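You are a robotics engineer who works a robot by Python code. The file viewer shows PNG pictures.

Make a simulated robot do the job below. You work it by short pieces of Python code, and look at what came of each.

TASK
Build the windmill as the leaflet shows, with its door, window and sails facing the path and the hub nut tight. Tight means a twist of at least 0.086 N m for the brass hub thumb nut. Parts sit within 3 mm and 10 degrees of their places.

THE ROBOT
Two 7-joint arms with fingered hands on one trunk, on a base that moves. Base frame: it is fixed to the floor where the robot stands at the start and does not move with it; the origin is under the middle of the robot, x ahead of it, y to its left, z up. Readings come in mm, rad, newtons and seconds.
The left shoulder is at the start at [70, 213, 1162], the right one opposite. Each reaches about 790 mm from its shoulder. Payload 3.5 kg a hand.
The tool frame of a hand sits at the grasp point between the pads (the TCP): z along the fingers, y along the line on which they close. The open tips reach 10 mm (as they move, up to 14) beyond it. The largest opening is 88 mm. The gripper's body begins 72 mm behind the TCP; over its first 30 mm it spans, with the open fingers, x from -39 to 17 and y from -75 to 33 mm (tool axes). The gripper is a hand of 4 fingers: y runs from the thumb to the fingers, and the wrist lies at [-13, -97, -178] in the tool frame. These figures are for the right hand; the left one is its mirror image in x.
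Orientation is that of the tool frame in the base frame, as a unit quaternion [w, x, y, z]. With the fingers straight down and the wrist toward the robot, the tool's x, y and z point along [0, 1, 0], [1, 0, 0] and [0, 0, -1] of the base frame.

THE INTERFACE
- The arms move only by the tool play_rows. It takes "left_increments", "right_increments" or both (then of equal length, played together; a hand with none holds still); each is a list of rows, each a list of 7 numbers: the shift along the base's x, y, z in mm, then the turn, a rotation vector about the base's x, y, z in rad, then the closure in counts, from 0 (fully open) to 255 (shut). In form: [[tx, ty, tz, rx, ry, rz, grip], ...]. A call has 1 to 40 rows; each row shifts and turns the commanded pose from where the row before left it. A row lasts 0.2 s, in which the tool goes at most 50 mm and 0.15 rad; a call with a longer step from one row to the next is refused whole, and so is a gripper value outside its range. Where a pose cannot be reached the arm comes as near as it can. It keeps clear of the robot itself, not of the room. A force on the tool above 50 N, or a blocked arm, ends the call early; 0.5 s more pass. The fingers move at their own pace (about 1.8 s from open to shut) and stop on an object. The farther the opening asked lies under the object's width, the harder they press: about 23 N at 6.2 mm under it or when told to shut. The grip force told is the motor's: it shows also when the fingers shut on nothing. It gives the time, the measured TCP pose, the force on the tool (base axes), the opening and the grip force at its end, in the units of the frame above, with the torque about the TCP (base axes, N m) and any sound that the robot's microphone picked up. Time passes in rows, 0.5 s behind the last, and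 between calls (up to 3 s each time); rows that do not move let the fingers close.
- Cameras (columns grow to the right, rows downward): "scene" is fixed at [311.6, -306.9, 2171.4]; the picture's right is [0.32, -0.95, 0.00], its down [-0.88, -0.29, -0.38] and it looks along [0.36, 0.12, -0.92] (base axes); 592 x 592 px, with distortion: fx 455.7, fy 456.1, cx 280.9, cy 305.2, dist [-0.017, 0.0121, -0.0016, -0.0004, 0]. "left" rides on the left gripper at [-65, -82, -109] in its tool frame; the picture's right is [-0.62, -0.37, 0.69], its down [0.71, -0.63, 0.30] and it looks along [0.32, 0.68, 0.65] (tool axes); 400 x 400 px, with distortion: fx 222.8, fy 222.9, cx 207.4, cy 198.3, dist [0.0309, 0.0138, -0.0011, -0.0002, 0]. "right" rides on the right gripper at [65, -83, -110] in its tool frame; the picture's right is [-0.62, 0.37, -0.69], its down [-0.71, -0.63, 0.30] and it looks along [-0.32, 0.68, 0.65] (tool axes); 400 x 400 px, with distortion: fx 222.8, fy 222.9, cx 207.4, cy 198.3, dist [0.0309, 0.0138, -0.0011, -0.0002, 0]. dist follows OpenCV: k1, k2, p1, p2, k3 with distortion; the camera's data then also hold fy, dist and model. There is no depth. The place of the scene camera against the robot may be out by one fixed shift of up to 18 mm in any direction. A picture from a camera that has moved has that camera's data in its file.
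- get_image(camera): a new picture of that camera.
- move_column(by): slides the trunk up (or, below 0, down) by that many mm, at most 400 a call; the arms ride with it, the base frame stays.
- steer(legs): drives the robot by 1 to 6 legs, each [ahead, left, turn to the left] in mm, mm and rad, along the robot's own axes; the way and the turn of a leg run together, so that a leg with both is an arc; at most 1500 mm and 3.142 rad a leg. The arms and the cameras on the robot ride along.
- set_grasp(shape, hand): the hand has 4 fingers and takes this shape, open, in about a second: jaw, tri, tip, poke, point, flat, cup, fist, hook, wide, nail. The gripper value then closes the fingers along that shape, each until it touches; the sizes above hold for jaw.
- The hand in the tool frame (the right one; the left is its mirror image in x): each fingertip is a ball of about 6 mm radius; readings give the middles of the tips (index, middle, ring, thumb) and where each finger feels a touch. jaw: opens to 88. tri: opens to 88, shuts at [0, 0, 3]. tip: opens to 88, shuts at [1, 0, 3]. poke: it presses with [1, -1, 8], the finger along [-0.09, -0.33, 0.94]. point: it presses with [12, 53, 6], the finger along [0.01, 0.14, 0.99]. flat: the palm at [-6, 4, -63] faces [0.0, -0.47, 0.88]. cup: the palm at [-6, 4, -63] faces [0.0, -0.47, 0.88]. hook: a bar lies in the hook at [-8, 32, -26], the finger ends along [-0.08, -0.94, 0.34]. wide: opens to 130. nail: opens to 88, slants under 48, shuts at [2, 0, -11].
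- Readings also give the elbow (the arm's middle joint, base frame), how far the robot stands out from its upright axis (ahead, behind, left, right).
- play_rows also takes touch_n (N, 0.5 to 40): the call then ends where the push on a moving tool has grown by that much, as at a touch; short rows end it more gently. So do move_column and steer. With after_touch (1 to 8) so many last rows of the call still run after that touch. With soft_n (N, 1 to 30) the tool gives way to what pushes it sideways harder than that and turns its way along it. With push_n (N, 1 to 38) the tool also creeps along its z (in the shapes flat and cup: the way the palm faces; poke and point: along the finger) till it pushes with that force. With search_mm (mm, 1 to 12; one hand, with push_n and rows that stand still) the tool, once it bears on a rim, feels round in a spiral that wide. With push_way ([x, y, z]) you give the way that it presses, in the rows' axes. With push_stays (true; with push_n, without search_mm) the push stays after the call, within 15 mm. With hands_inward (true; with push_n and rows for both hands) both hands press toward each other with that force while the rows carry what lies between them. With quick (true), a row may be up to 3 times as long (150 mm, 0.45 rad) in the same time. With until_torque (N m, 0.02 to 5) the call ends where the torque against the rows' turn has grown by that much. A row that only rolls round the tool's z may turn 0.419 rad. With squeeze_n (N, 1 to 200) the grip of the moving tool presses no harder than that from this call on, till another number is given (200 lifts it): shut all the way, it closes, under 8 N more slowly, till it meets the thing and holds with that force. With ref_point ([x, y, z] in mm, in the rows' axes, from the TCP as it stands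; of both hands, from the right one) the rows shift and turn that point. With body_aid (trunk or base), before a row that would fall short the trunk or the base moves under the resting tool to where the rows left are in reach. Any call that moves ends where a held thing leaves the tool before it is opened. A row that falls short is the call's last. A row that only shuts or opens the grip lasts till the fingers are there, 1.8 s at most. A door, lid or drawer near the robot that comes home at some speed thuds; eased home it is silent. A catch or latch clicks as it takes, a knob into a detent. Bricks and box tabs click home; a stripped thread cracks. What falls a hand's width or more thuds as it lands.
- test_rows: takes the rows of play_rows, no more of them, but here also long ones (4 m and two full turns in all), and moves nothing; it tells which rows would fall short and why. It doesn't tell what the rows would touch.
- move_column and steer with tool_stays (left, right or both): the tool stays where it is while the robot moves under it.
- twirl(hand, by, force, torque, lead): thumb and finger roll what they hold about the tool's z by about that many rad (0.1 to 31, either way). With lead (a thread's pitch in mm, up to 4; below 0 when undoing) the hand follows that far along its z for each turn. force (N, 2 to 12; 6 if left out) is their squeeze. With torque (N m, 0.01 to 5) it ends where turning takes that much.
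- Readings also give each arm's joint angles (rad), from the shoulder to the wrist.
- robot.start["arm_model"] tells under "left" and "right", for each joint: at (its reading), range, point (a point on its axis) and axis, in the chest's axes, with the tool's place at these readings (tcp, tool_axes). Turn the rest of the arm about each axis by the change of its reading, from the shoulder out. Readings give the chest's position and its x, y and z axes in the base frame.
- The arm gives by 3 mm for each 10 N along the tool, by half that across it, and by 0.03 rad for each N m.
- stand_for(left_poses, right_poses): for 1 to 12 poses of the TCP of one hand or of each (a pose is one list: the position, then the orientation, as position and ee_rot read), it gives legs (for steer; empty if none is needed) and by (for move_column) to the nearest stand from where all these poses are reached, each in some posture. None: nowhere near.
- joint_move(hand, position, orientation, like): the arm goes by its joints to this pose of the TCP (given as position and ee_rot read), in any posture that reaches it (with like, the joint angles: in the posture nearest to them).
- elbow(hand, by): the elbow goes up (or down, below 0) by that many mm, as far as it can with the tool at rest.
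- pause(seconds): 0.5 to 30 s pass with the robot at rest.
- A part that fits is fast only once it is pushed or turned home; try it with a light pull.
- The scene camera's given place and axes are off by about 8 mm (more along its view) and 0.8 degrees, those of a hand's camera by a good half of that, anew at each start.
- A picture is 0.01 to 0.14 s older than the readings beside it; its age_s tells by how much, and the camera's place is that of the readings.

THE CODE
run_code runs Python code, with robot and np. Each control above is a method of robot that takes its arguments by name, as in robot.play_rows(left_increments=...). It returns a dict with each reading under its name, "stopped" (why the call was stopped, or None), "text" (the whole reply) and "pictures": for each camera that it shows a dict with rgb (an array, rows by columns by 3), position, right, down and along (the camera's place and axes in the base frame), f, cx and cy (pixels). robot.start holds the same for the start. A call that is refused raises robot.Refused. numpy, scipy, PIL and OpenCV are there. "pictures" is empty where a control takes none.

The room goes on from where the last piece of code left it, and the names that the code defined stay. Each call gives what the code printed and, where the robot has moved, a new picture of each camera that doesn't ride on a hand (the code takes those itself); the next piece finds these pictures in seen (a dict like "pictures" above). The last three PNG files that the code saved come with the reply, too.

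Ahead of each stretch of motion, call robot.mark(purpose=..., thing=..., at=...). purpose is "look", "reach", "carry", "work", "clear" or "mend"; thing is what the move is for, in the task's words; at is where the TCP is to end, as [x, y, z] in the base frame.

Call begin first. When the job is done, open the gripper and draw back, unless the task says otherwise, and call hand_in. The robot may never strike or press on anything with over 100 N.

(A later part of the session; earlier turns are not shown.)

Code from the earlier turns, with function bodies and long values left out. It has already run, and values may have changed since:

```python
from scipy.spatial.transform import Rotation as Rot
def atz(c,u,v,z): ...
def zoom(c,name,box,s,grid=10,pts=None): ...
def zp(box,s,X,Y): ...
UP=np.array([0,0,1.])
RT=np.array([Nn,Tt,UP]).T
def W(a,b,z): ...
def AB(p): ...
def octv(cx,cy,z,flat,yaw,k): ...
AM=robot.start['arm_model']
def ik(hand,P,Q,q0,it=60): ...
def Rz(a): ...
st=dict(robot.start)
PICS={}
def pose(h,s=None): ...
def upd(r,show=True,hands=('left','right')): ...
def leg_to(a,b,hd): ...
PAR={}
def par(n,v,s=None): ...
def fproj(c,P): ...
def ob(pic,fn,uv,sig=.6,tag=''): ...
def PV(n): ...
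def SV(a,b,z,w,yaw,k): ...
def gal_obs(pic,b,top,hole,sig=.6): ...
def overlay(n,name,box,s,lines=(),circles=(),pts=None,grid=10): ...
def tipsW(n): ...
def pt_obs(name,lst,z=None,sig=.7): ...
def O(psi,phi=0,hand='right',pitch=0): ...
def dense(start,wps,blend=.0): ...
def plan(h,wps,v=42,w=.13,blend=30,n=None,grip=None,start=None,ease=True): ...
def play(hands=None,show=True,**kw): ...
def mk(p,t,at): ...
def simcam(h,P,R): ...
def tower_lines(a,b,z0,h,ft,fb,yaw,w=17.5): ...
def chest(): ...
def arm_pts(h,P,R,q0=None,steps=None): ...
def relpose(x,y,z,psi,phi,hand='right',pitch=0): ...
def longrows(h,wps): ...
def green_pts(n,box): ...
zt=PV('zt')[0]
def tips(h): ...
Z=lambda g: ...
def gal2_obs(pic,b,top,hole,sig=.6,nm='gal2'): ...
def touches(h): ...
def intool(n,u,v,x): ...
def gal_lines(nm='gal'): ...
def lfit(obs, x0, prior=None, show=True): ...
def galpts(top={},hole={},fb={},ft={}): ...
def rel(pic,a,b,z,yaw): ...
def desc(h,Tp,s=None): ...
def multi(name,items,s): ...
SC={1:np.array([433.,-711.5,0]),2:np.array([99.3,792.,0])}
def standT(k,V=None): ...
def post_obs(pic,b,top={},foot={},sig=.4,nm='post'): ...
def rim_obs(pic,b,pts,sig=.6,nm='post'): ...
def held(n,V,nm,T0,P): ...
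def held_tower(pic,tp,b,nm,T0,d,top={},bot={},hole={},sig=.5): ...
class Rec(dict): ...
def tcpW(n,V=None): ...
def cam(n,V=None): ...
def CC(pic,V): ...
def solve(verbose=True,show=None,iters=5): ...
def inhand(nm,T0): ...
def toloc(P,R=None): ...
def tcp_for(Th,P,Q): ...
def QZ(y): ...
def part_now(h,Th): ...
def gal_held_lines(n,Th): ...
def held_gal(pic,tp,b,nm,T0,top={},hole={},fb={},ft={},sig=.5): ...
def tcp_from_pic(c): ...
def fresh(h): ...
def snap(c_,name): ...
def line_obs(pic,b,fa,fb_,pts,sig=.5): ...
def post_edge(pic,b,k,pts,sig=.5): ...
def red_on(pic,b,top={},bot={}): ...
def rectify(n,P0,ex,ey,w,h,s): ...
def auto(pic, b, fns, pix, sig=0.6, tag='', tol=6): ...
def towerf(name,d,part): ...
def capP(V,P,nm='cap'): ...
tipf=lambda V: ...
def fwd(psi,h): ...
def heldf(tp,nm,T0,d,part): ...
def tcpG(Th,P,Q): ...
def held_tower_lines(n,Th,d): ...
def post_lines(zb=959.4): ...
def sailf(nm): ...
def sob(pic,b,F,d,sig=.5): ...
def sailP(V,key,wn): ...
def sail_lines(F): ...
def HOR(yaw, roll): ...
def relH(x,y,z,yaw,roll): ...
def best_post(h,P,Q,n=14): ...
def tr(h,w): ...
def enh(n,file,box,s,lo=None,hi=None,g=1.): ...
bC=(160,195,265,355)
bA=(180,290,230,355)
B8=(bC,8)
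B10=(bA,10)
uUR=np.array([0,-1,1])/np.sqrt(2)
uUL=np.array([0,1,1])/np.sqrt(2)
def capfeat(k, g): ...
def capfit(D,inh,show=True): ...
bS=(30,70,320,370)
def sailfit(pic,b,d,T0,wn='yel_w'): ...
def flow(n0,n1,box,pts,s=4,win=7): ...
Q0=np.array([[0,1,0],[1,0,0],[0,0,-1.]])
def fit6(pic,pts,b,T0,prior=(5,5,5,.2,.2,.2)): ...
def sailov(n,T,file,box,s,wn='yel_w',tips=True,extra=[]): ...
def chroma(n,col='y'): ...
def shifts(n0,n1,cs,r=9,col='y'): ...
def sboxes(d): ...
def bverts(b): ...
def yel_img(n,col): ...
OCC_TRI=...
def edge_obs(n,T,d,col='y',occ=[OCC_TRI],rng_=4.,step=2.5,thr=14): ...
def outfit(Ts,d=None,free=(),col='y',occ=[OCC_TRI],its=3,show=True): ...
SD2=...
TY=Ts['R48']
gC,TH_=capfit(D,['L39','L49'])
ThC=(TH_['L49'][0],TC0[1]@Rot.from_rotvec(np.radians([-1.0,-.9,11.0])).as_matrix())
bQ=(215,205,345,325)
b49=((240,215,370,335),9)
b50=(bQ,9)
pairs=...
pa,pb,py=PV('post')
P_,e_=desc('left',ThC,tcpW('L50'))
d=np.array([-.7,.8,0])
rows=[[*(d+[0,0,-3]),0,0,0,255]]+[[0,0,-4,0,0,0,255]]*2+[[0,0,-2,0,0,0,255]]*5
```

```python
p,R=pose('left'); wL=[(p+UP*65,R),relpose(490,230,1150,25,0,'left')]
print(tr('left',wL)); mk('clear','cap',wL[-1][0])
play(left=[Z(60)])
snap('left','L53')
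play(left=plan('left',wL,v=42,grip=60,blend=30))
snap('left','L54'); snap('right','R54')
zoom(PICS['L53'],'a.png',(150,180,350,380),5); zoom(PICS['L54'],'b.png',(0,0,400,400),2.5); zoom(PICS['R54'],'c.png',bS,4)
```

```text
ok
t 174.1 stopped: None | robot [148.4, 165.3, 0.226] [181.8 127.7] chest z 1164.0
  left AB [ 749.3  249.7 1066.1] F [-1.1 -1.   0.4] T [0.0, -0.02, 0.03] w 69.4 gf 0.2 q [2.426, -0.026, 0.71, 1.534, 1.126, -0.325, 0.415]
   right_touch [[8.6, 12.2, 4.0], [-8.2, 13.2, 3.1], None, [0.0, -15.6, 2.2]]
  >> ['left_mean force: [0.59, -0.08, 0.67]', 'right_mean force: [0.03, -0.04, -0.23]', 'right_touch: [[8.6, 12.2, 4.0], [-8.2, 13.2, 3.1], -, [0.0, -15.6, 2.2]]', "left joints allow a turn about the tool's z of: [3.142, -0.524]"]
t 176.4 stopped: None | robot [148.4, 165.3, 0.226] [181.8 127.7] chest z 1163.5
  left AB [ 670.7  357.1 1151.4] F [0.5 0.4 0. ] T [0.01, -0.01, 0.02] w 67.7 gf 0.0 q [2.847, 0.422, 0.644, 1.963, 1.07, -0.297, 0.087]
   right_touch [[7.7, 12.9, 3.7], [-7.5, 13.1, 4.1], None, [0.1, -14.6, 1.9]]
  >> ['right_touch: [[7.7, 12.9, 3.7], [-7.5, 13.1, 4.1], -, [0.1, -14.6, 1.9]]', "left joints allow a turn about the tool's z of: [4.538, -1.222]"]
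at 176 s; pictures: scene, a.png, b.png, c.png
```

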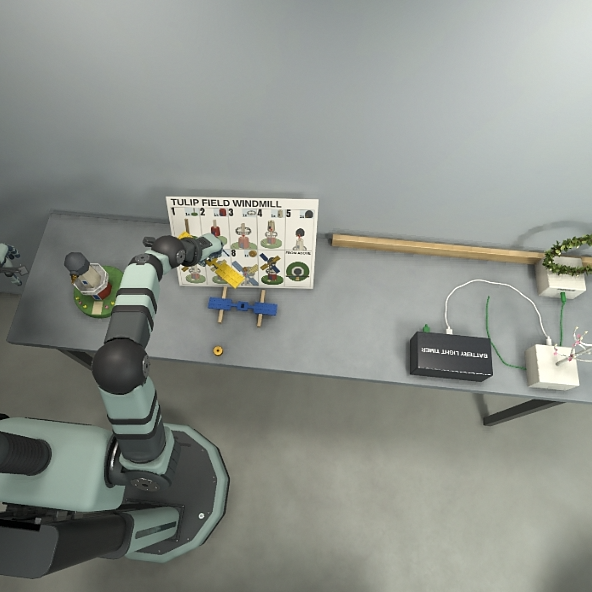

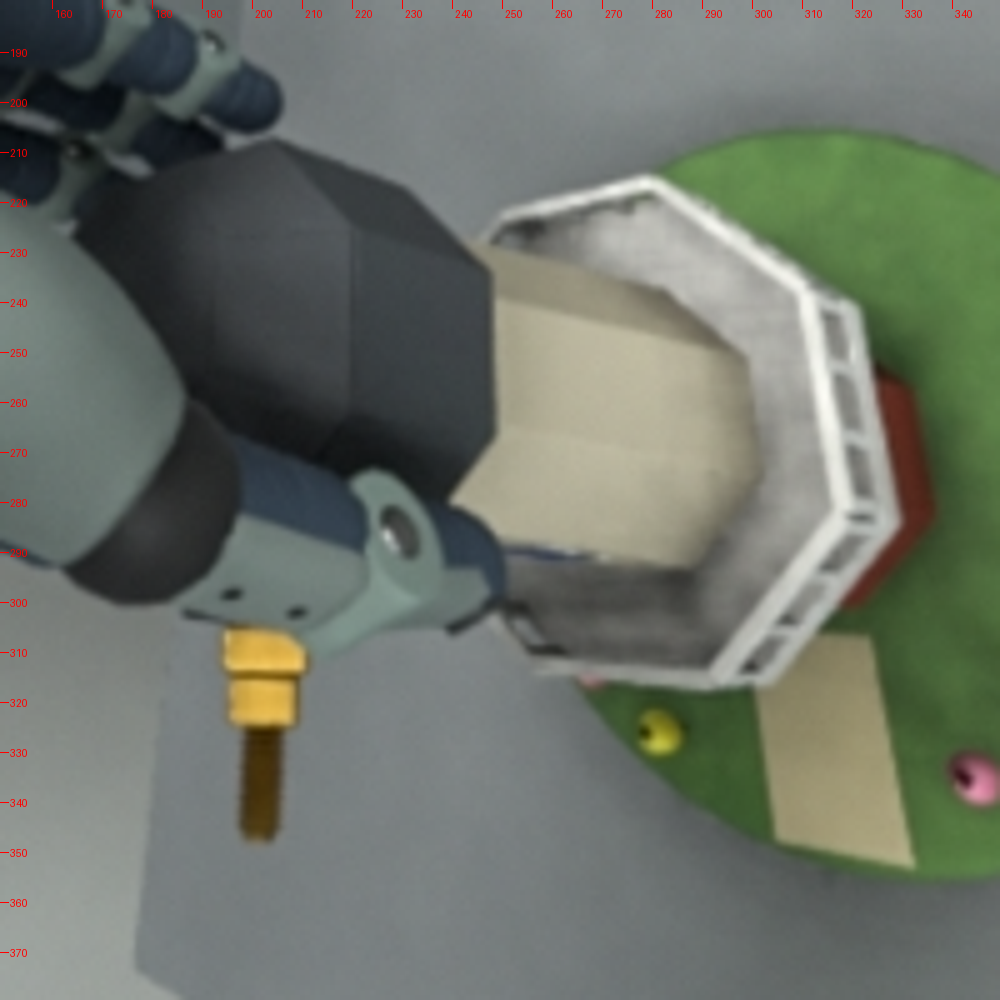

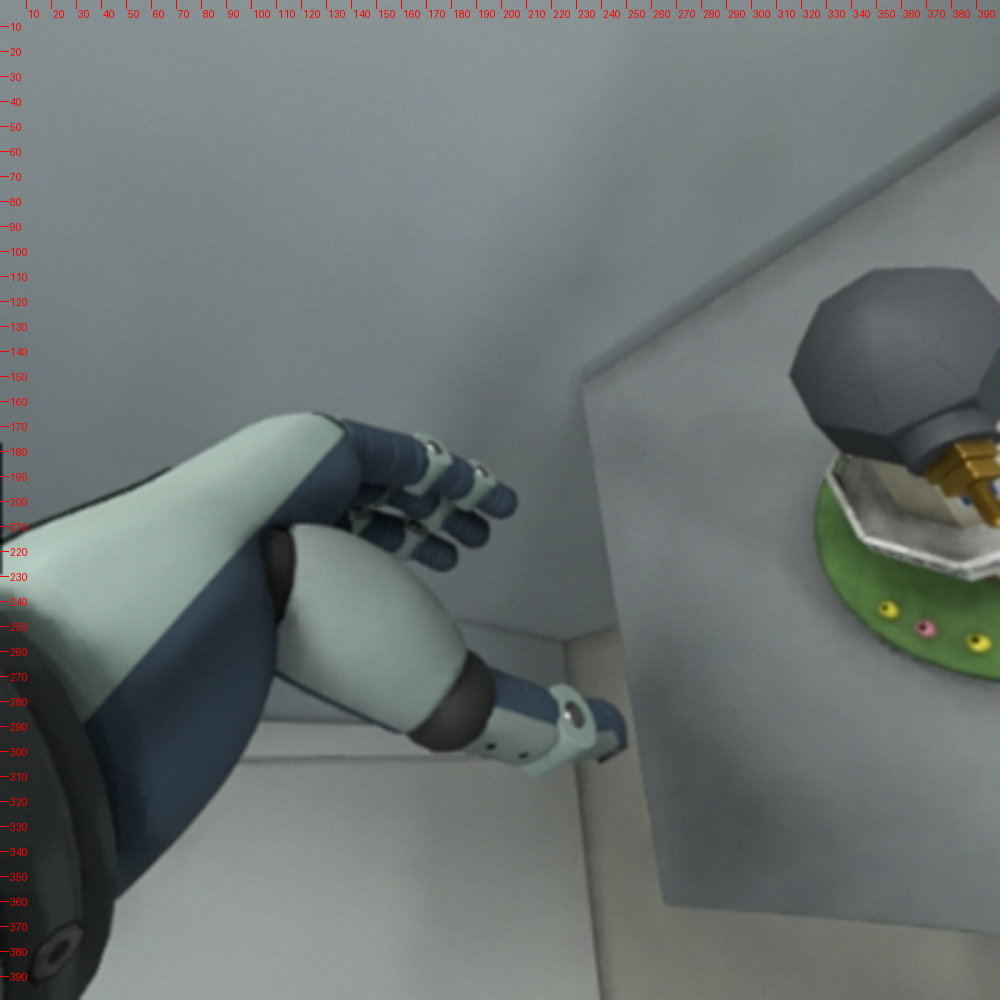

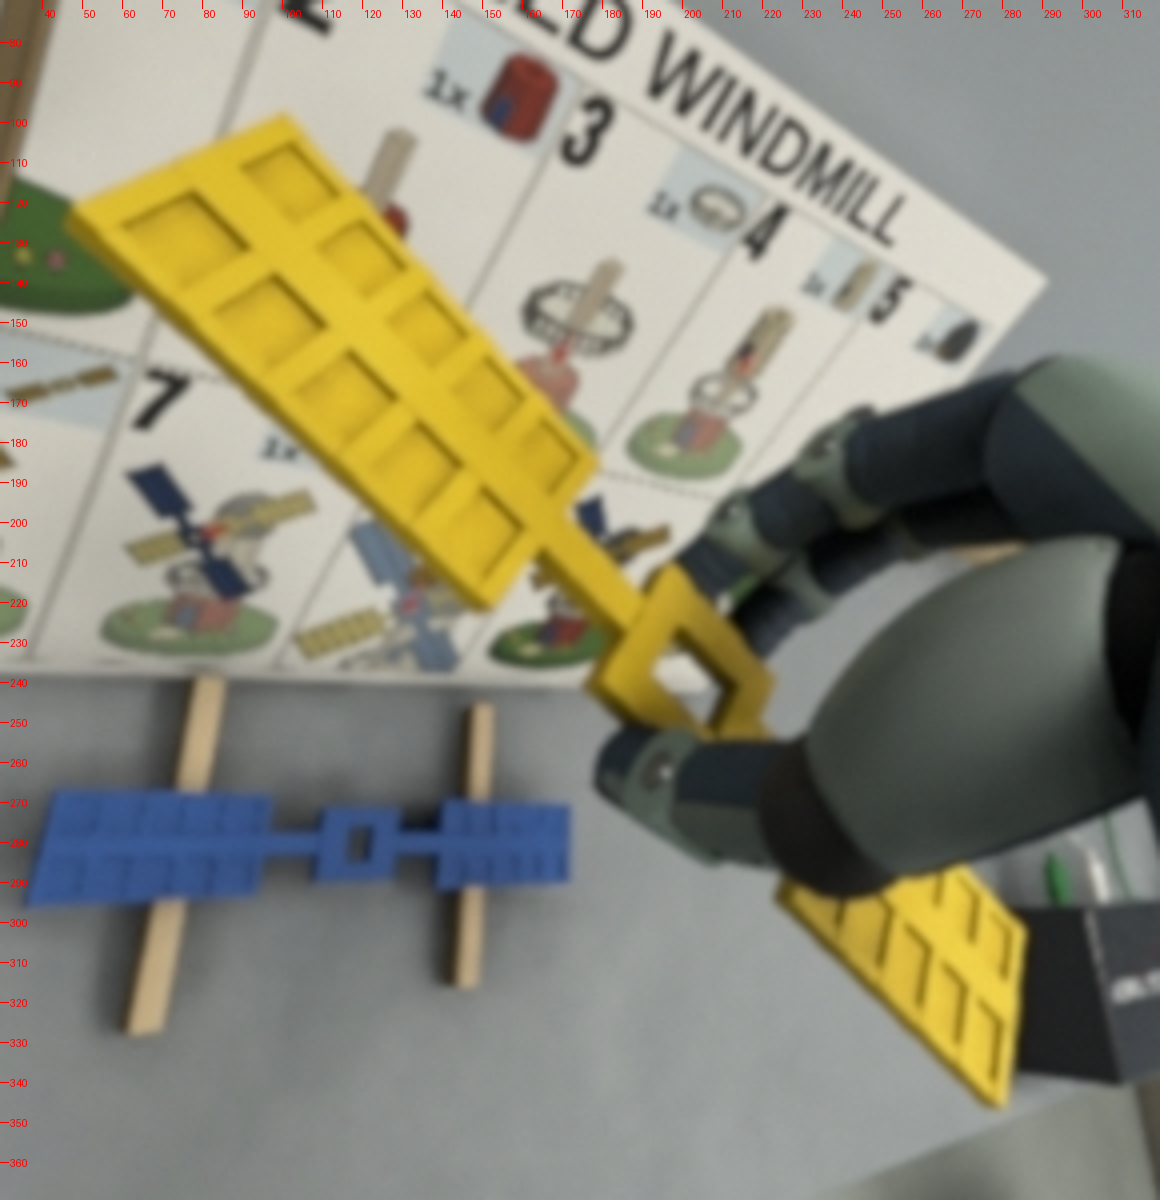

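```python
enh('L53','a.png',bC,8,20,110,.8); zoom(PICS['L53'],'b.png',bA,10); enh('L54','c.png',(305,95,400,225),9,20,160,.8)
```

```text
at 176 s; pictures: a.png, b.png, c.png
```

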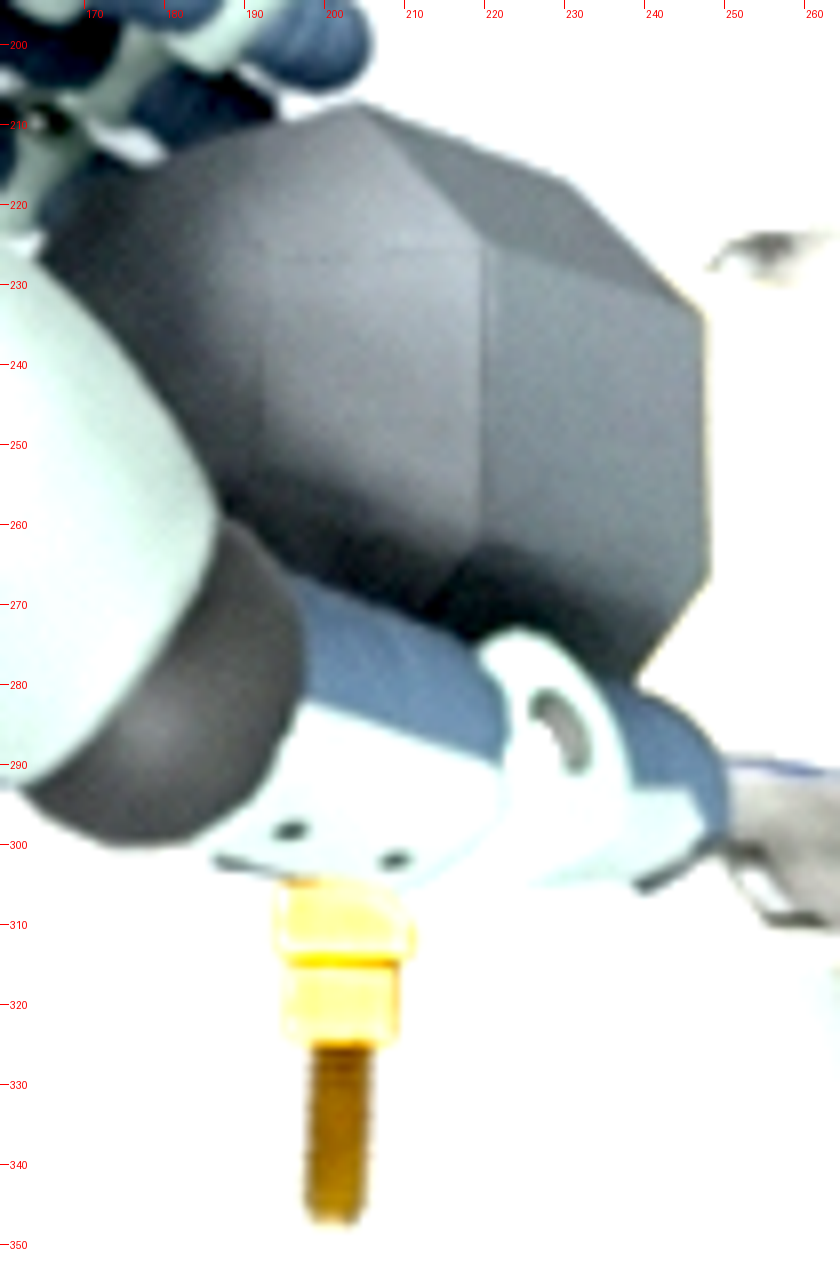

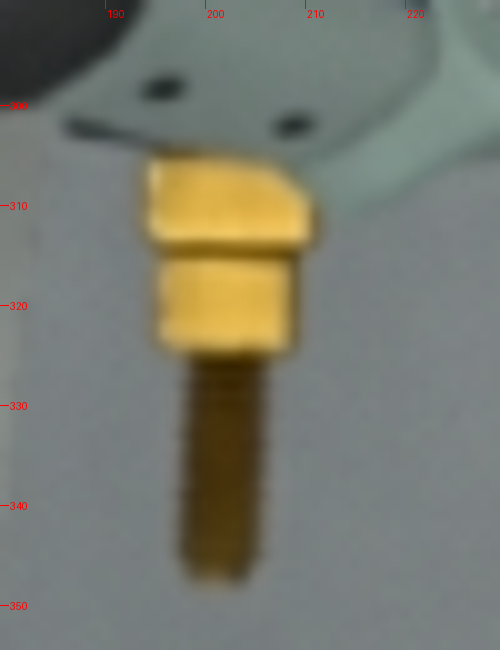

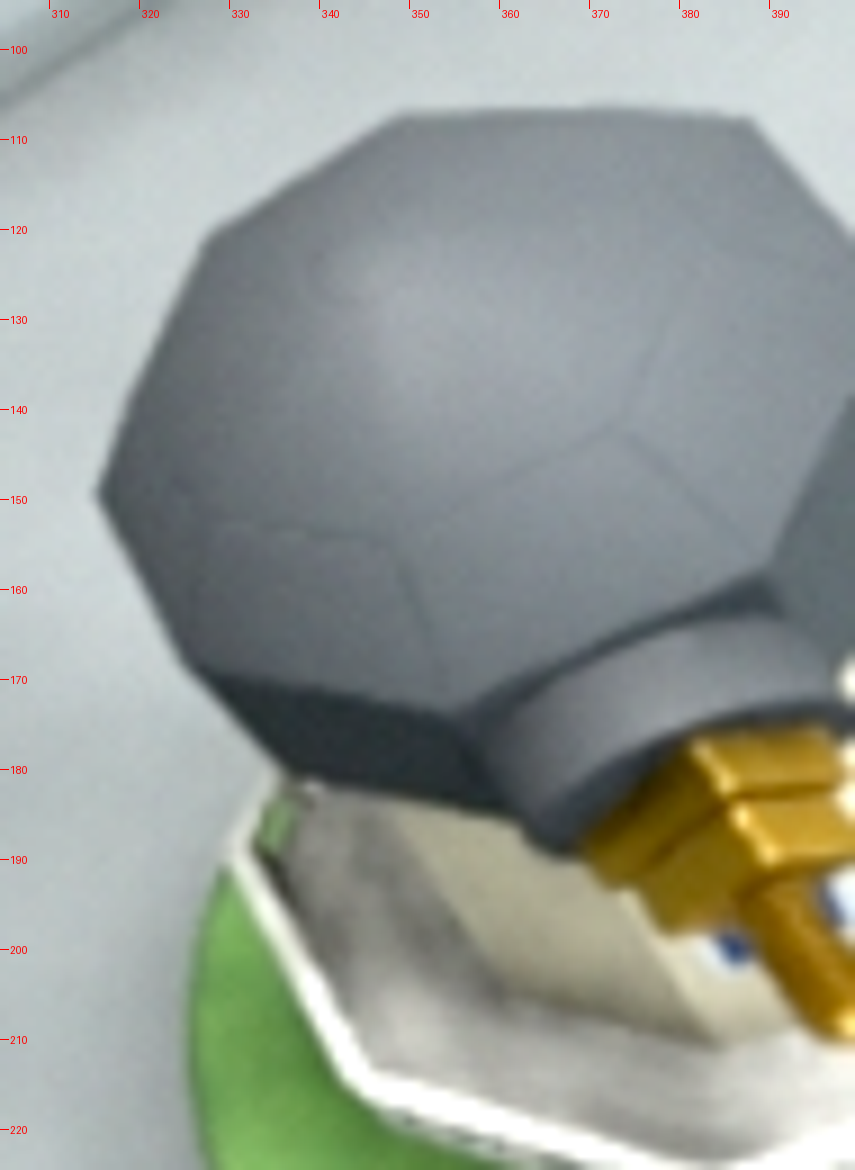

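```python
par('cap2',[pa,pb,1044.8,4.4],[1.5,1.5,1.0,3]); par('cg',gC,[.3,.4,.5,.3,.2,1,.3,.2,1,.2])
def capW(V,P,nm='cap2'): c=V[nm]; return W(c[0],c[1],c[2])+QZ(c[3])@np.array(P)
def capF(k,nm='cap2'): return lambda V:capW(V,capfeat(k,V['cg']),nm)
for k,uv in dict(top6=(482,237),bot6=(704,316),bot5=(711,576),bot7=(568,181),top7=(358,102)).items(): ob('L53',capF(k),zp(*B8,*uv),.4,'cap2'+k)
for k,uv in dict(tip=(215,584),k2l=(161,351),k2r=(291,354),k1l=(150,243),k1r=(310,250)).items(): ob('L53',capF(k),zp(*B10,*uv),.3,'cap2'+k)
b54=((305,95,400,225),9); V={n:PAR[n]['v'] for n in PAR}; c=cam('L54')
for k in ['top%d'%i for i in range(8)]+['bot2','bot3','k1l','k2l','k1r','k2r','tip']: print(k,((fproj(c,capF(k)(V))-b54[0][:2]+.5)*9).round(0))
```

```text
top0 [203. 290.]
top1 [106. 497.]
top2 [197. 668.]
top3 [462. 712.]
top4 [779. 564.]
top5 [913. 298.]
top6 [753. 120.]
top7 [452. 134.]
bot2 [302. 781.]
bot3 [551. 831.]
k1l [747. 796.]
k2l [786. 868.]
k1r [872. 782.]
k2r [887. 858.]
tip [ 886. 1040.]
at 176 s; pictures: none, as the robot has not moved
```

```python
_cf=capfeat
def capfeat(k,g):
    if k[0]=='k' and len(k)==4:   # k1ab: a,b in (p,m) signs along uUR,uUL
        i=3 if k[1]=='1' else 6; sg=lambda ch:1 if ch=='p' else -1
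        return np.array([-g[i],0,g[2]])+uUR*sg(k[2])*g[i+2]/2+uUL*sg(k[3])*g[i+1]/2
    return _cf(k,g)
for k,uv in dict(top1=(96,495),top2=(186,668),top3=(452,714),top4=(768,570),top6=(750,120),bot2=(283,776),k1l=(730,801),k2l=(768,868),k1mp=(612,886),k2mp=(668,932)).items(): ob('L54',capF(k),zp(*b54,*uv),.5 if k[0]!='k' else .7,'cap2'+k)
solve(show=['post','cap2','cg','s6','p_L53','p_L54'])
V={n:PAR[n]['v'] for n in PAR}; print(AB(capF('tip')(V)))
```

```text
post [742.1 258.4   4.4] sd [0.7 0.7 0.4]
cap2 [ 742.3  259.2 1045.3    3.8] sd [0.8 0.9 0.7 0.2]
cg [30.2 60.9 15.9 41.6 10.2 14.  47.6  8.2 11.  54.7] sd [0.2 0.2 0.3 0.2 0.2 0.6 0.2 0.2 0.6 0.2]
s6 [ 0.1 -0.1 -0. ] sd [0.8 1.  0.1]
p_L53 [-0.   -0.03 -0.01] [ 0.1 -0.3 -0.1] sd [0.11 0.11 0.11] [0.5 0.5 0.6]
p_L54 [-0.02  0.02  0.02] [-0.1  0.2 -0.1] sd [0.11 0.11 0.11] [0.5 0.5 0.6]
rms 0.61 worst [('L9', 'gal3 top1', [-0.2, 1.6]), ('R15', 'post top0', [-0.7, -0.9]), ('L9', 'gal3 top4', [-1.2, -0.7]), ('L21', 'post top2', [0.7, -0.7]), ('L9', 'gal3 top5', [0.9, 0.6])]
[ 681.5  255.1 1061.2]
at 176 s; pictures: none, as the robot has not moved
```

```python
rg=np.array(AM['right']['range'])
def follow(h,wps,q0=None,start=None):
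    pts,rs=dense(start or pose(h),wps,30); q=np.array(q0 if q0 is not None else st[h+'_joint angles']); cp,cR=chest(); worst=9; okall=True
    for i in np.unique(np.linspace(0,len(pts)-1,25).astype(int)):
        q,ok=ik(h,cR.T@(pts[i]-cp),cR.T@rs[i].as_matrix(),q,60); okall&=ok
    return q,okall
for hd in (0,-15,12):
  for (x,y_) in [(720,-160),(700,-160),(740,-160),(720,-110),(720,-210),(690,-230)]:
    yw=3.8-hd; u=np.array([np.cos(np.radians(yw)),np.sin(np.radians(yw))]); pre=np.array([x,y_])-90*u; fin=np.array([x,y_])-41*u
    w=[relpose(pre[0]-40,pre[1]-80,1130,-70-hd,55),relH(*pre,1061,yw,-135),relH(*fin,1061,yw,-135)]
    q,ok=follow('right',w); m=np.minimum(q-rg[:,0],rg[:,1]-q)
    print(hd,x,y_,tr('right',w)[:60],ok,q.round(2),m.min().round(2))
```

```text
0 720 -160 ok True [ 2.2 -0.1  0.5  1.6  0.9  0.4  2.7] 0.31
0 700 -160 ok True [ 2.2 -0.1  0.5  1.7  0.9  0.4  2.8] 0.21
0 740 -160 ok True [ 2.1 -0.1  0.5  1.4  0.9  0.4  2.6] 0.33
0 720 -110 ok True [ 2.2 -0.2  0.5  1.4  1.   0.3  2.8] 0.17
0 720 -210 ok True [2.2 0.1 0.5 1.6 0.9 0.5 2.6] 0.41
0 690 -230 ok True [2.3 0.1 0.4 1.8 0.9 0.5 2.7] 0.33
-15 720 -160 ok True [2.2 0.2 0.6 1.7 0.7 0.6 2.2] 0.65
-15 700 -160 ok True [2.3 0.2 0.5 1.8 0.7 0.7 2.3] 0.63
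-15 740 -160 ok True [2.2 0.2 0.6 1.6 0.6 0.6 2.1] 0.66
-15 720 -110 ok True [2.2 0.1 0.6 1.6 0.8 0.6 2.4] 0.48
-15 720 -210 ok True [2.2 0.4 0.5 1.7 0.5 0.6 2. ] 0.74
-15 690 -230 ok True [2.4 0.4 0.3 1.9 0.4 0.7 2.1] 0.61
12 720 -160 ok True [ 2.1 -0.3  0.4  1.3  1.1  0.1  2.8] 0.11
12 700 -160 ok True [ 2.1 -0.2  0.6  1.4  1.2  0.3  2.8] 0.18
12 740 -160 ok True [ 2.1 -0.3  0.4  1.2  1.1  0.1  2.8] 0.12
12 720 -110 ok True [ 2.  -0.3  0.6  1.1  1.2  0.1  2.7] 0.05
12 720 -210 ok True [ 2.2 -0.1  0.4  1.4  1.1  0.2  2.8] 0.19
12 690 -230 ok True [2.2 0.  0.6 1.6 1.2 0.4 2.8] 0.18
at 176 s; pictures: scene
```

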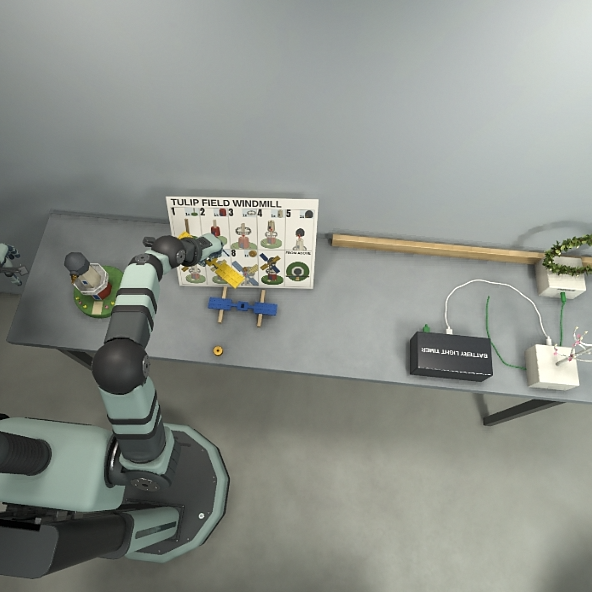

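```python
mk('carry','yellow sail',W(597,183,1150))
upd(robot.steer(legs=[leg_to(27,433,0)]))
STAND=7; par('s7',[0,0,0],[1.5,1.5,.1]); SC[7]=np.array(st['robot x, y, heading'][:2]+[0.])
snap('right','R55'); zoom(PICS['R55'],'a.png',(0,0,400,400),2.5)
def mill_dist(P):
    # distance of table-frame points from the mill's primitives
    P=np.atleast_2d(P); c=PV('cap2'); r=np.hypot(P[:,0]-c[0],P[:,1]-c[1]); z=P[:,2]; ds=[]
    for rad,z0,z1 in [(85,850,888),(40,888,952),(49,952,974),(29,974,1045),(30,1045,1094)]:
        ds.append(np.hypot(np.maximum(r-rad,0),np.maximum(np.maximum(z0-z,z-z1),0)))
    u=-np.array([np.cos(np.radians(c[3])),np.sin(np.radians(c[3])),0]); A=np.array([c[0],c[1],c[2]+15.9]); t=np.clip((P-A)@u,0,61)
    ds.append(np.linalg.norm(P-A-t[:,None]*u,axis=1)-np.where(t>48,3,9)); ds.append(np.where(P[:,0]>545,z-zt,999))
    return np.min(ds,0)
SAILPTS=np.array([[x,y,2] for x in(-18,0,18) for y in np.linspace(-105,105,22)])
def path_clear(h,wps,T,start=None):
    pts,rs=dense(start or pose(h),wps,30); out=[]
    for i in np.unique(np.linspace(0,len(pts)-1,16).astype(int)):
        R=rs[i].as_matrix(); S=pts[i]+(R@(T[0][:,None]+T[1]@SAILPTS.T)).T; out.append(round(float(mill_dist(AB(S)).min())))
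    return out
print(AB(np.array([[1.,2,3],[4,5,6]])))
```

```text
t 179.2 stopped: None | robot [-72.5, 427.9, 0.223] [ 25.6 433.2] chest z 1163.3
  left AB [ 517.1  662.8 1150.2] F [-0.1  0.2  0.1] T [-0.01, -0.04, 0.02] w 67.7 gf 0.0 q [2.847, 0.422, 0.644, 1.962, 1.07, -0.297, 0.087]
  right AB [ 596.2  183.7 1152.4] F [-0.1 -1.1  0.4] T [0.0, -0.01, 0.01] w 22.3 gf 8.0 q [2.763, -0.026, 0.112, 1.634, 0.501, -0.548, 0.328]
   right_touch [[8.1, 12.1, 3.2], [-8.1, 13.4, 3.0], None, [0.1, -15.8, 3.5]]
[[1.4 1.7 3. ]
 [5.  4.  6. ]]
at 179 s; pictures: scene, a.png
```

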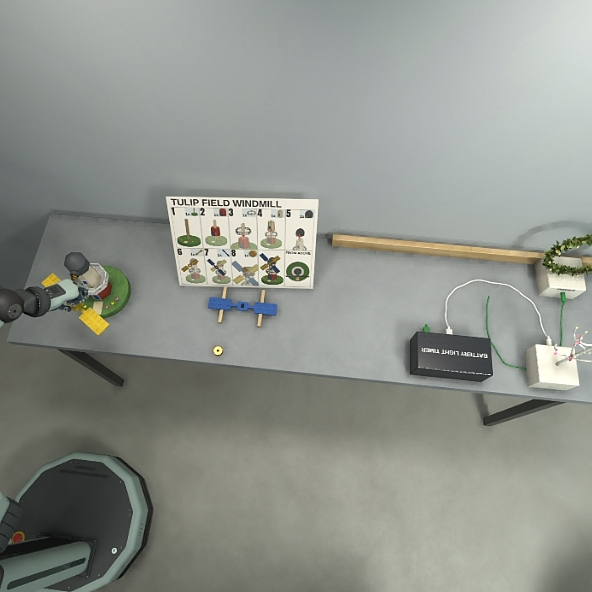

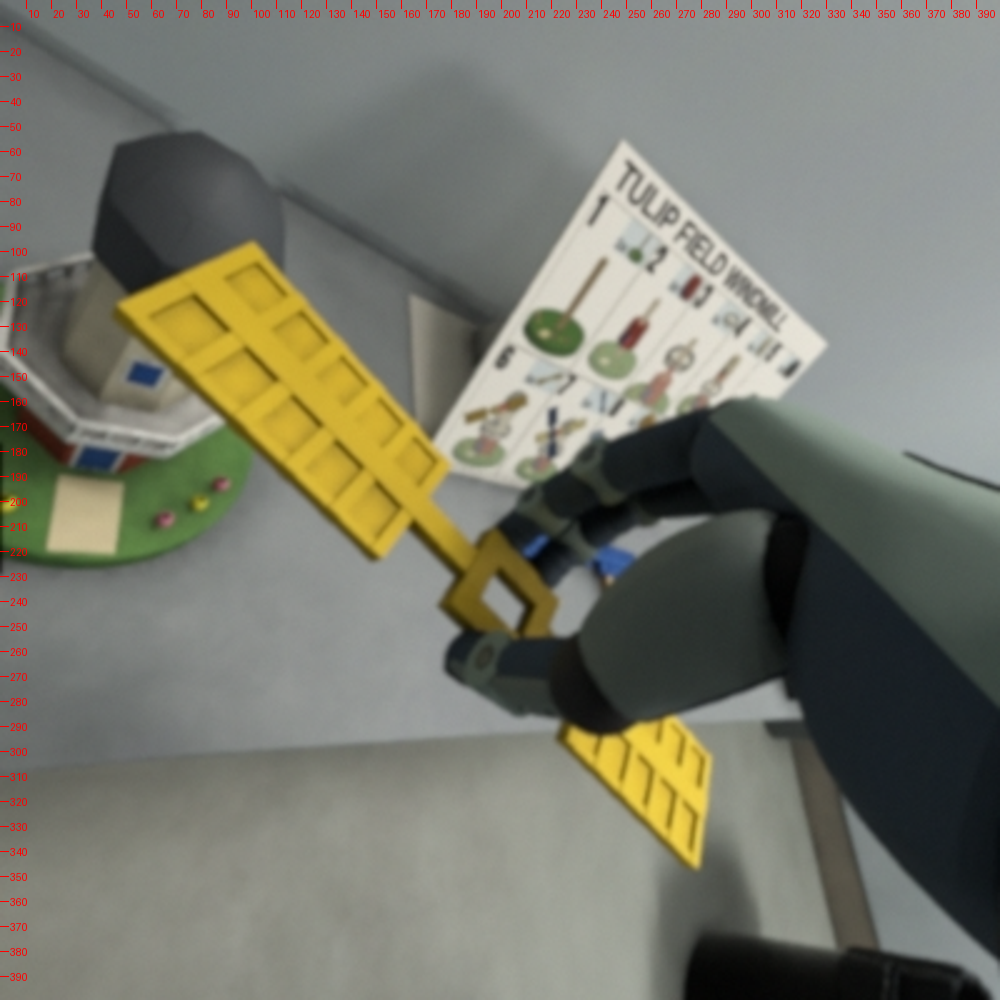

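```python
Ts,_,E=outfit({'R55':TY},d=SD2); TY=Ts['R55']
def axle_pose(x,roll,nm='cap2',off=(0,0)):
    # pose of a sail whose back face is x mm in front of the post's axis; off = (left, up)
    V={n:PAR[n]['v'] for n in PAR}; return capW(V,[-x,off[0],V['cg'][2]+off[1]],nm),RT@HOR(V[nm][3],roll)@Q0
Pp,Rp=tcp_for(TY,*axle_pose(61+35,-135)); print(AB(Pp))
p,R=pose('right')
for name,w in {'direct':[(Pp,Rp)],'via':[relpose(585,-235,1115,-70,50),(Pp,Rp)]}.items():
    print(name,tr('right',w),path_clear('right',w,TY),len(plan('right',w,w=.14)))
q,ok=follow('right',[(Pp,Rp)]); print(q.round(2),ok)
```

```text
rms 0.45 {'hw': 28.5, 'hl': 32.3, 't': 4.8, 'bi': 35.7, 'bo': 105.0, 'bw': 36.9, 'bt': 3.5}
R55 179 mid-plane centre [-0.7 -2.1  0.3] rot [ 1.1  0.6 -0.7]
[ 644.   250.6 1060.1]
direct ok [74, 73, 75, 78, 79, 80, 80, 80, 77, 70, 63, 56, 49, 43, 38, 34] 17
via ok [74, 76, 81, 86, 92, 97, 100, 100, 92, 83, 73, 64, 55, 47, 40, 34] 18
[ 2.3 -0.   0.5  1.9  1.   0.5  2.9] True
at 179 s; pictures: scene
```

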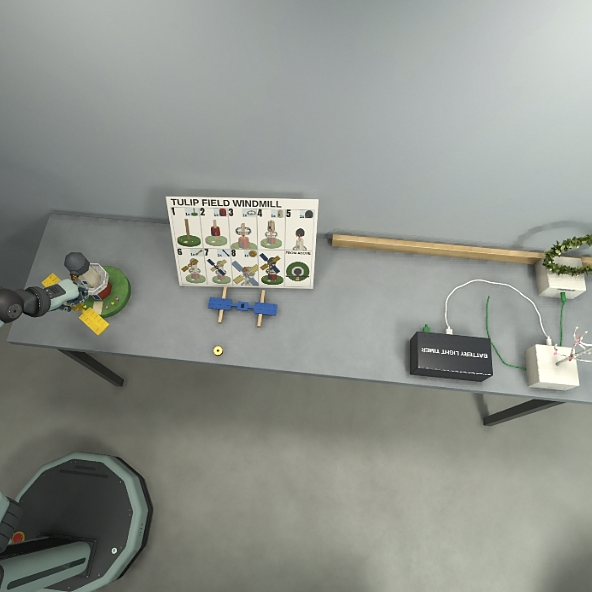

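```python
mk('carry','yellow sail',Pp)
play(right=plan('right',[(Pp,Rp)],w=.13))
snap('right','R56'); zoom(PICS['R56'],'a.png',(0,0,400,400),2.5)
def axle_lines(nm='cap2'):
    V={n:PAR[n]['v'] for n in PAR}; g=V['cg']; f=lambda P:capW(V,P,nm); L=[]
    L.append([f(octv(0,0,0,g[9],0,k)) for k in range(9)]); L.append([f(octv(0,0,g[0],g[9],0,k)) for k in range(9)])
    for key in('k1','k2'): L.append([f(capfeat(key+s,g)) for s in('pp','pm','mm','mp','pp')])
    L.append([f([-g[1],2.2*np.cos(t),g[2]+2.2*np.sin(t)]) for t in np.linspace(0,6.29,16)]); L.append([f([-g[1],0,g[2]]),f([-g[6],0,g[2]])])
    return L
overlay('R56','b.png',(100,195,230,310),9,lines=axle_lines()); enh('R56','c.png',(100,195,230,310),9,10,170,.8)
```

```text
t 183.4 stopped: None | robot [-72.5, 427.9, 0.223] [ 25.6 433.2] chest z 1163.3
  right AB [ 644.1  251.3 1060.1] F [ 0.2 -0.5 -0.6] T [0.01, -0.01, 0.0] w 23.0 gf 8.2 q [2.325, -0.035, 0.532, 1.901, 1.047, 0.466, 2.894]
   right_touch [[7.1, 13.8, 3.0], [-7.5, 12.8, 2.9], None, [1.2, -14.8, 3.0]]
  >> ['right_touch: [[7.1, 13.8, 3.0], [-7.5, 12.8, 2.9], -, [1.2, -14.8, 3.0]]', "right joints allow a turn about the tool's z of: [2.269, -0.524]"]
at 183 s; pictures: scene, a.png, b.png, c.png
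```

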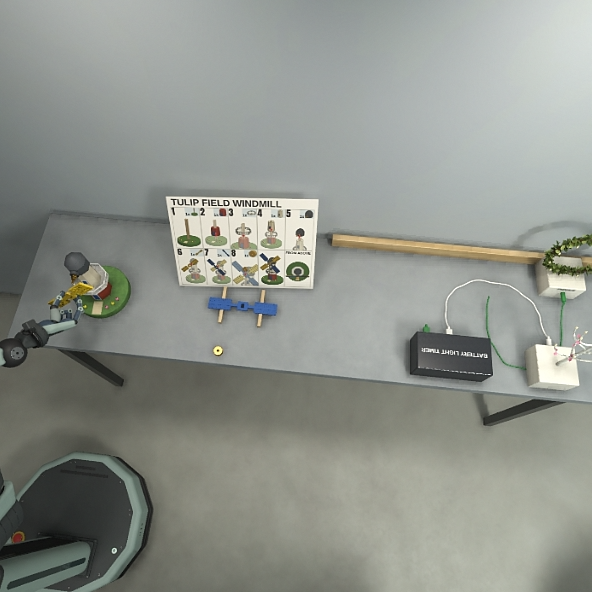

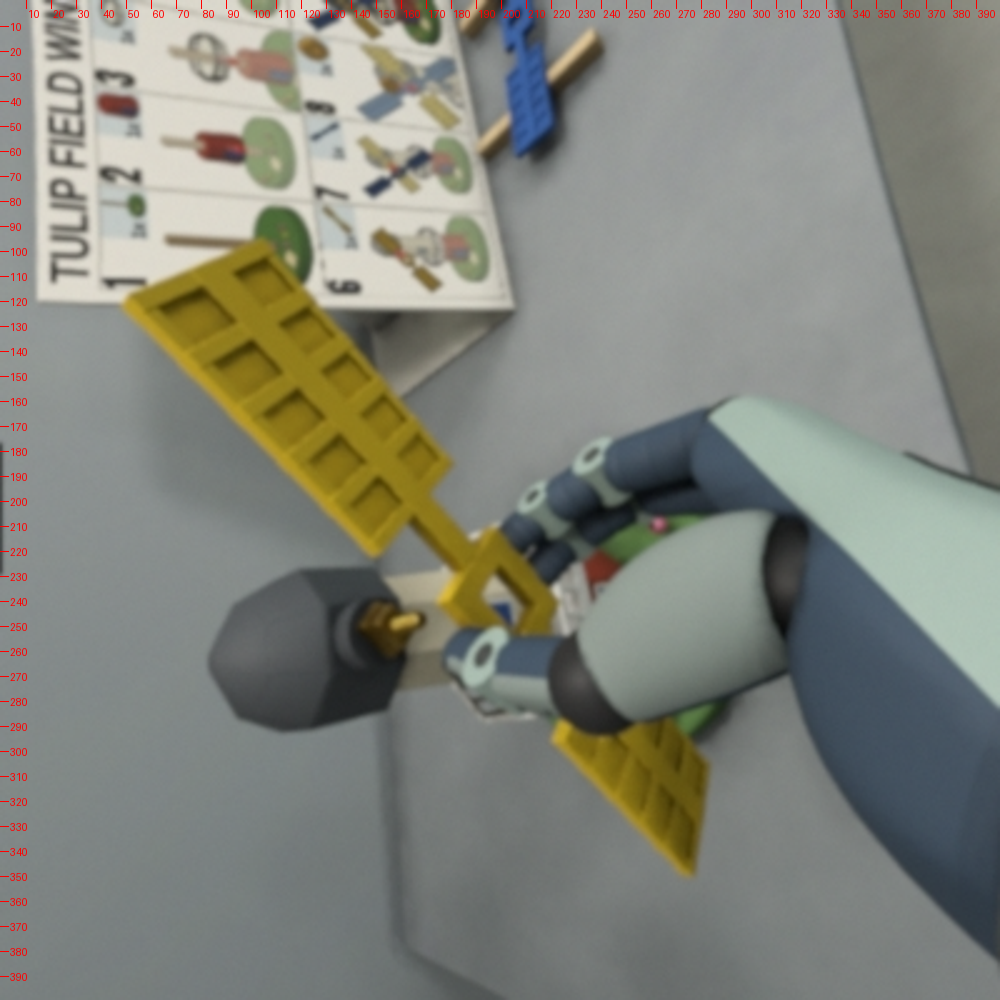

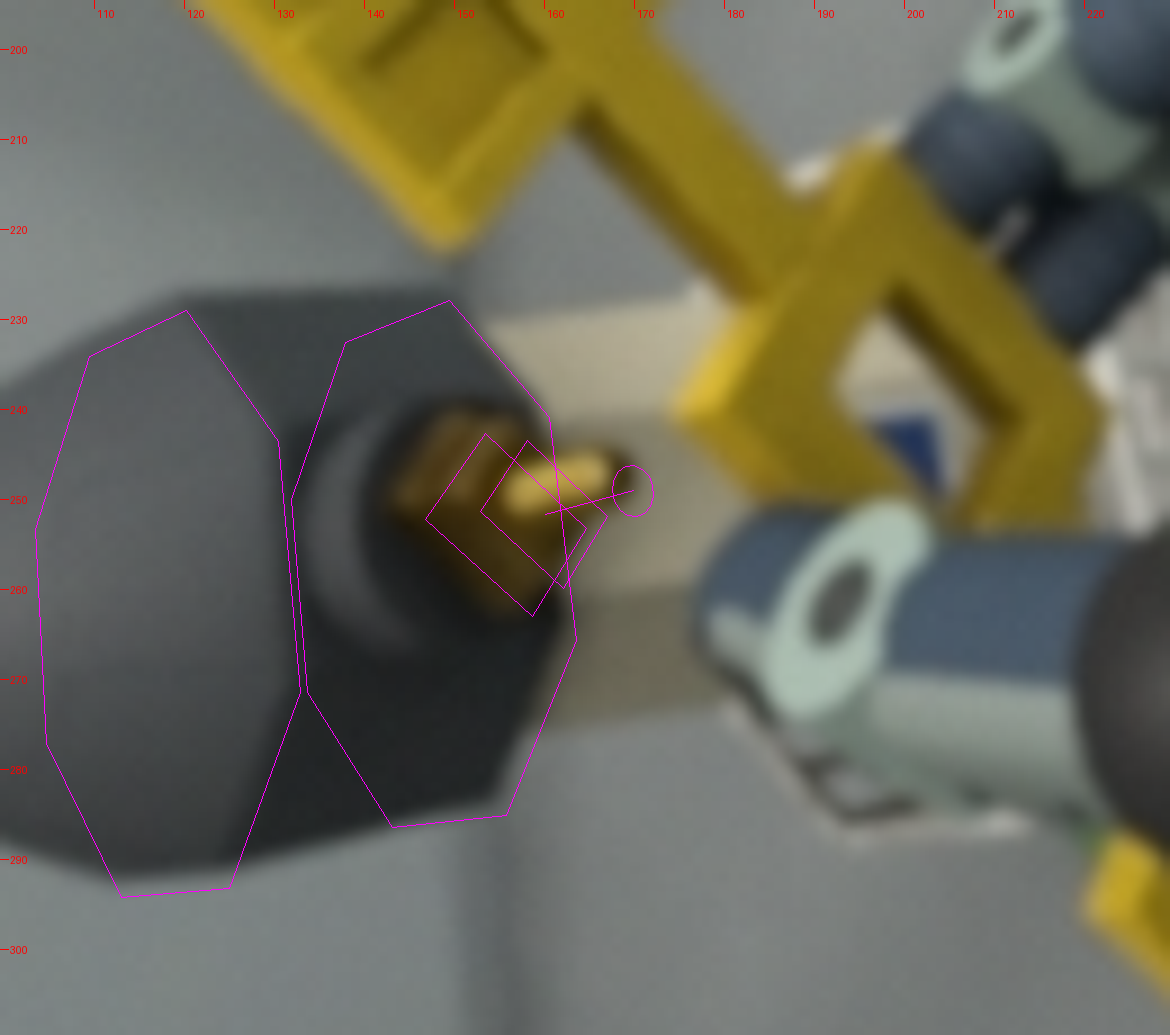

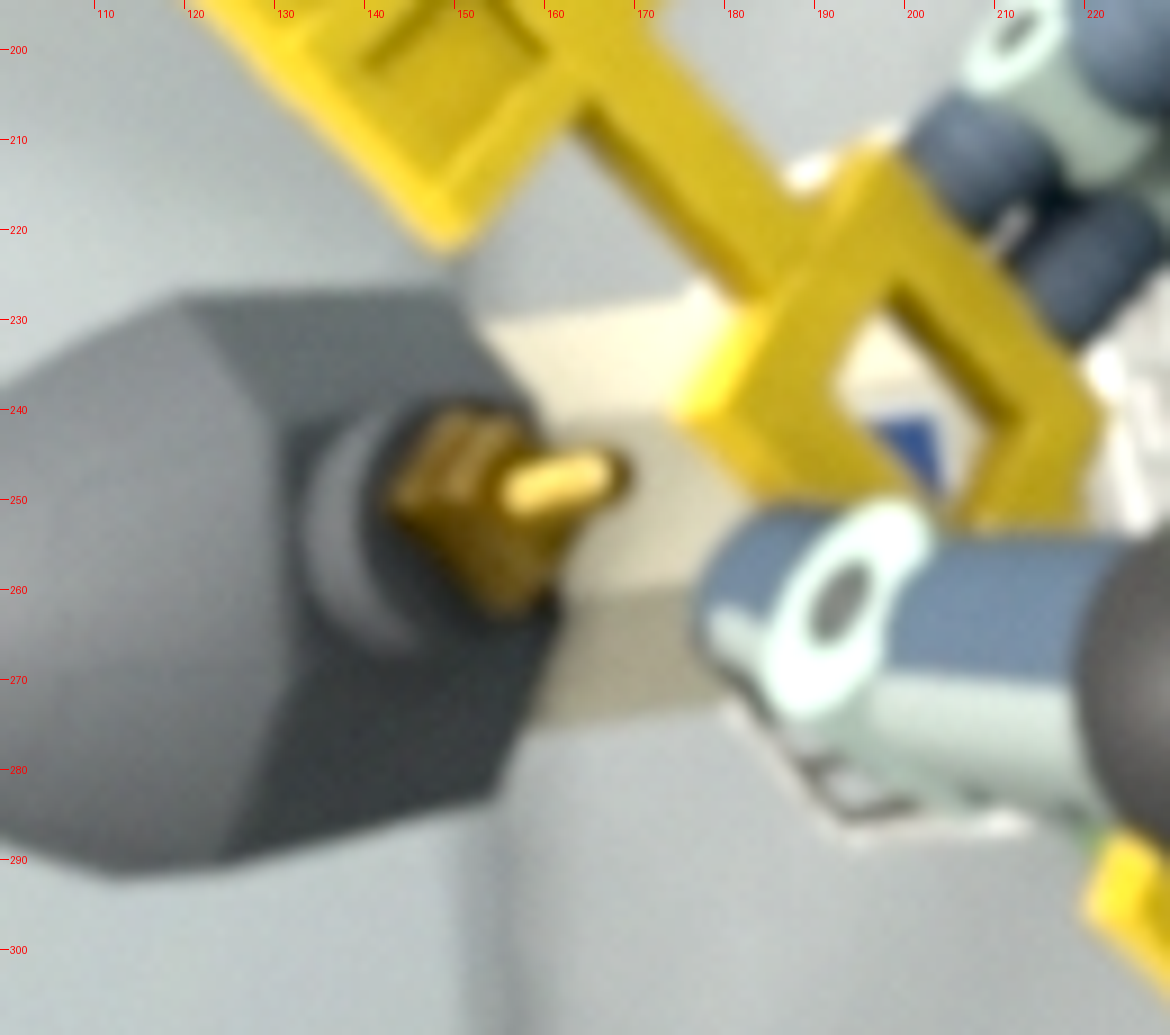

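```python
b56=((100,195,230,310),9)
CF={k:capF(k) for k in ['top%d'%i for i in range(8)]+['bot%d'%i for i in range(8)]}
auto('R56',b56,CF,[(178,293),(270,428),(291,680),(224,870),(112,880),(447,287),(536,398),(563,625),(497,798)],sig=.5,tag='cap2')
ob('R56',capF('tip'),zp(*b56,613,475),.4,'cap2tip')
# window / door / base marks are left out; rim from R55
solve(show=['post','cap2','cg','s7','p_R56','c_right'])
Ts,_,E=outfit({'R56':TY},d=SD2,occ=[OCC_TRI,[(130,232),(172,232),(172,270),(130,270)]]); TY56=Ts['R56']
def sail_ov(n,T,file,box,s,wn='yel_w',extra=[],d=None,pts=None):
    d=d or SD2; p,R=tcpW(n); f=lambda P:p+R@(T[0]+T[1]@np.array(P)); cyc=[(1,1),(1,-1),(-1,-1),(-1,1),(1,1)]; w=PV(wn)
    Ls=[[f([sx*d['hw']/2,sy*d['hl']/2,z]) for sx,sy in cyc] for z in(0,d['t'])]+[[f([sx*w[0]/2,sy*w[1]/2,z]) for sx,sy in cyc] for z in(0,d['t'])]
    Ls+=[[f([sx*d['bw']/2,s_*y_,d['bt']]) for sx,y_ in[(1,d['bi']),(1,d['bo']),(-1,d['bo']),(-1,d['bi']),(1,d['bi'])]] for s_ in(1,-1)]
    overlay(n,file,box,s,lines=Ls+extra)
sail_ov('R56',TY56,'a.png',(135,200,235,285),12,extra=axle_lines())
def in_axle(n,T,nm='cap2',roll=-135):
    p,R=tcpW(n); c=PV(nm); P=QZ(c[3]).T@(p+R@T[0]-W(*c[:3]))-[0,0,PV('cg')[2]]; Qd=axle_pose(0,roll,nm)[1]
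    return 'back face x %.1f left %.1f up %.1f'%(-P[0],P[1],P[2]),np.degrees(QZ(c[3]).T@Rot.from_matrix(R@T[1]@Qd.T).as_rotvec()).round(1)
print(in_axle('R56',TY56))
```

```text
R56 [('top5', 2.2), ('top4', 1.8), ('top3', 1.7), ('top2', 2.1), ('top1', 2.2), ('bot5', 1.5), ('bot4', 2.6), ('bot3', 2.2), ('bot2', 2.2)]
post [742.2 258.4   4.4] sd [0.7 0.7 0.4]
cap2 [ 742.5  258.9 1045.4    3.9] sd [0.8 0.8 0.6 0.2]
cg [30.1 60.8 16.  41.6 10.2 14.  47.6  8.2 10.9 54.7] sd [0.2 0.2 0.3 0.2 0.2 0.6 0.2 0.2 0.6 0.2]
s7 [-0.9  0.7  0. ] sd [1.1 1.1 0.1]
p_R56 [ 0.02 -0.02  0.02] [-0.2  0.1 -0.1] sd [0.11 0.11 0.11] [0.7 0.7 0.6]
c_right [ 0.1  -0.19 -0.4 ] [-2.4  1.7 -1.9] sd [0.08 0.08 0.08] [0.5 0.5 0.6]
rms 0.61 worst [('L9', 'gal3 top1', [-0.2, 1.6]), ('R15', 'post top0', [-0.8, -0.9]), ('L9', 'gal3 top4', [-1.2, -0.7]), ('L21', 'post top2', [0.7, -0.7]), ('L53', 'cap2top6', [0.3, 0.8])]
rms 0.34 {'hw': 28.5, 'hl': 32.3, 't': 4.8, 'bi': 35.7, 'bo': 105.0, 'bw': 36.9, 'bt': 3.5}
R56 165 mid-plane centre [-0.6 -2.1  0.9] rot [-0.6  0.8  0.8]
('back face x 95.9 left 1.6 up -0.5', array([ 1.2,  1. , -1.1]))
at 183 s; pictures: a.png
```

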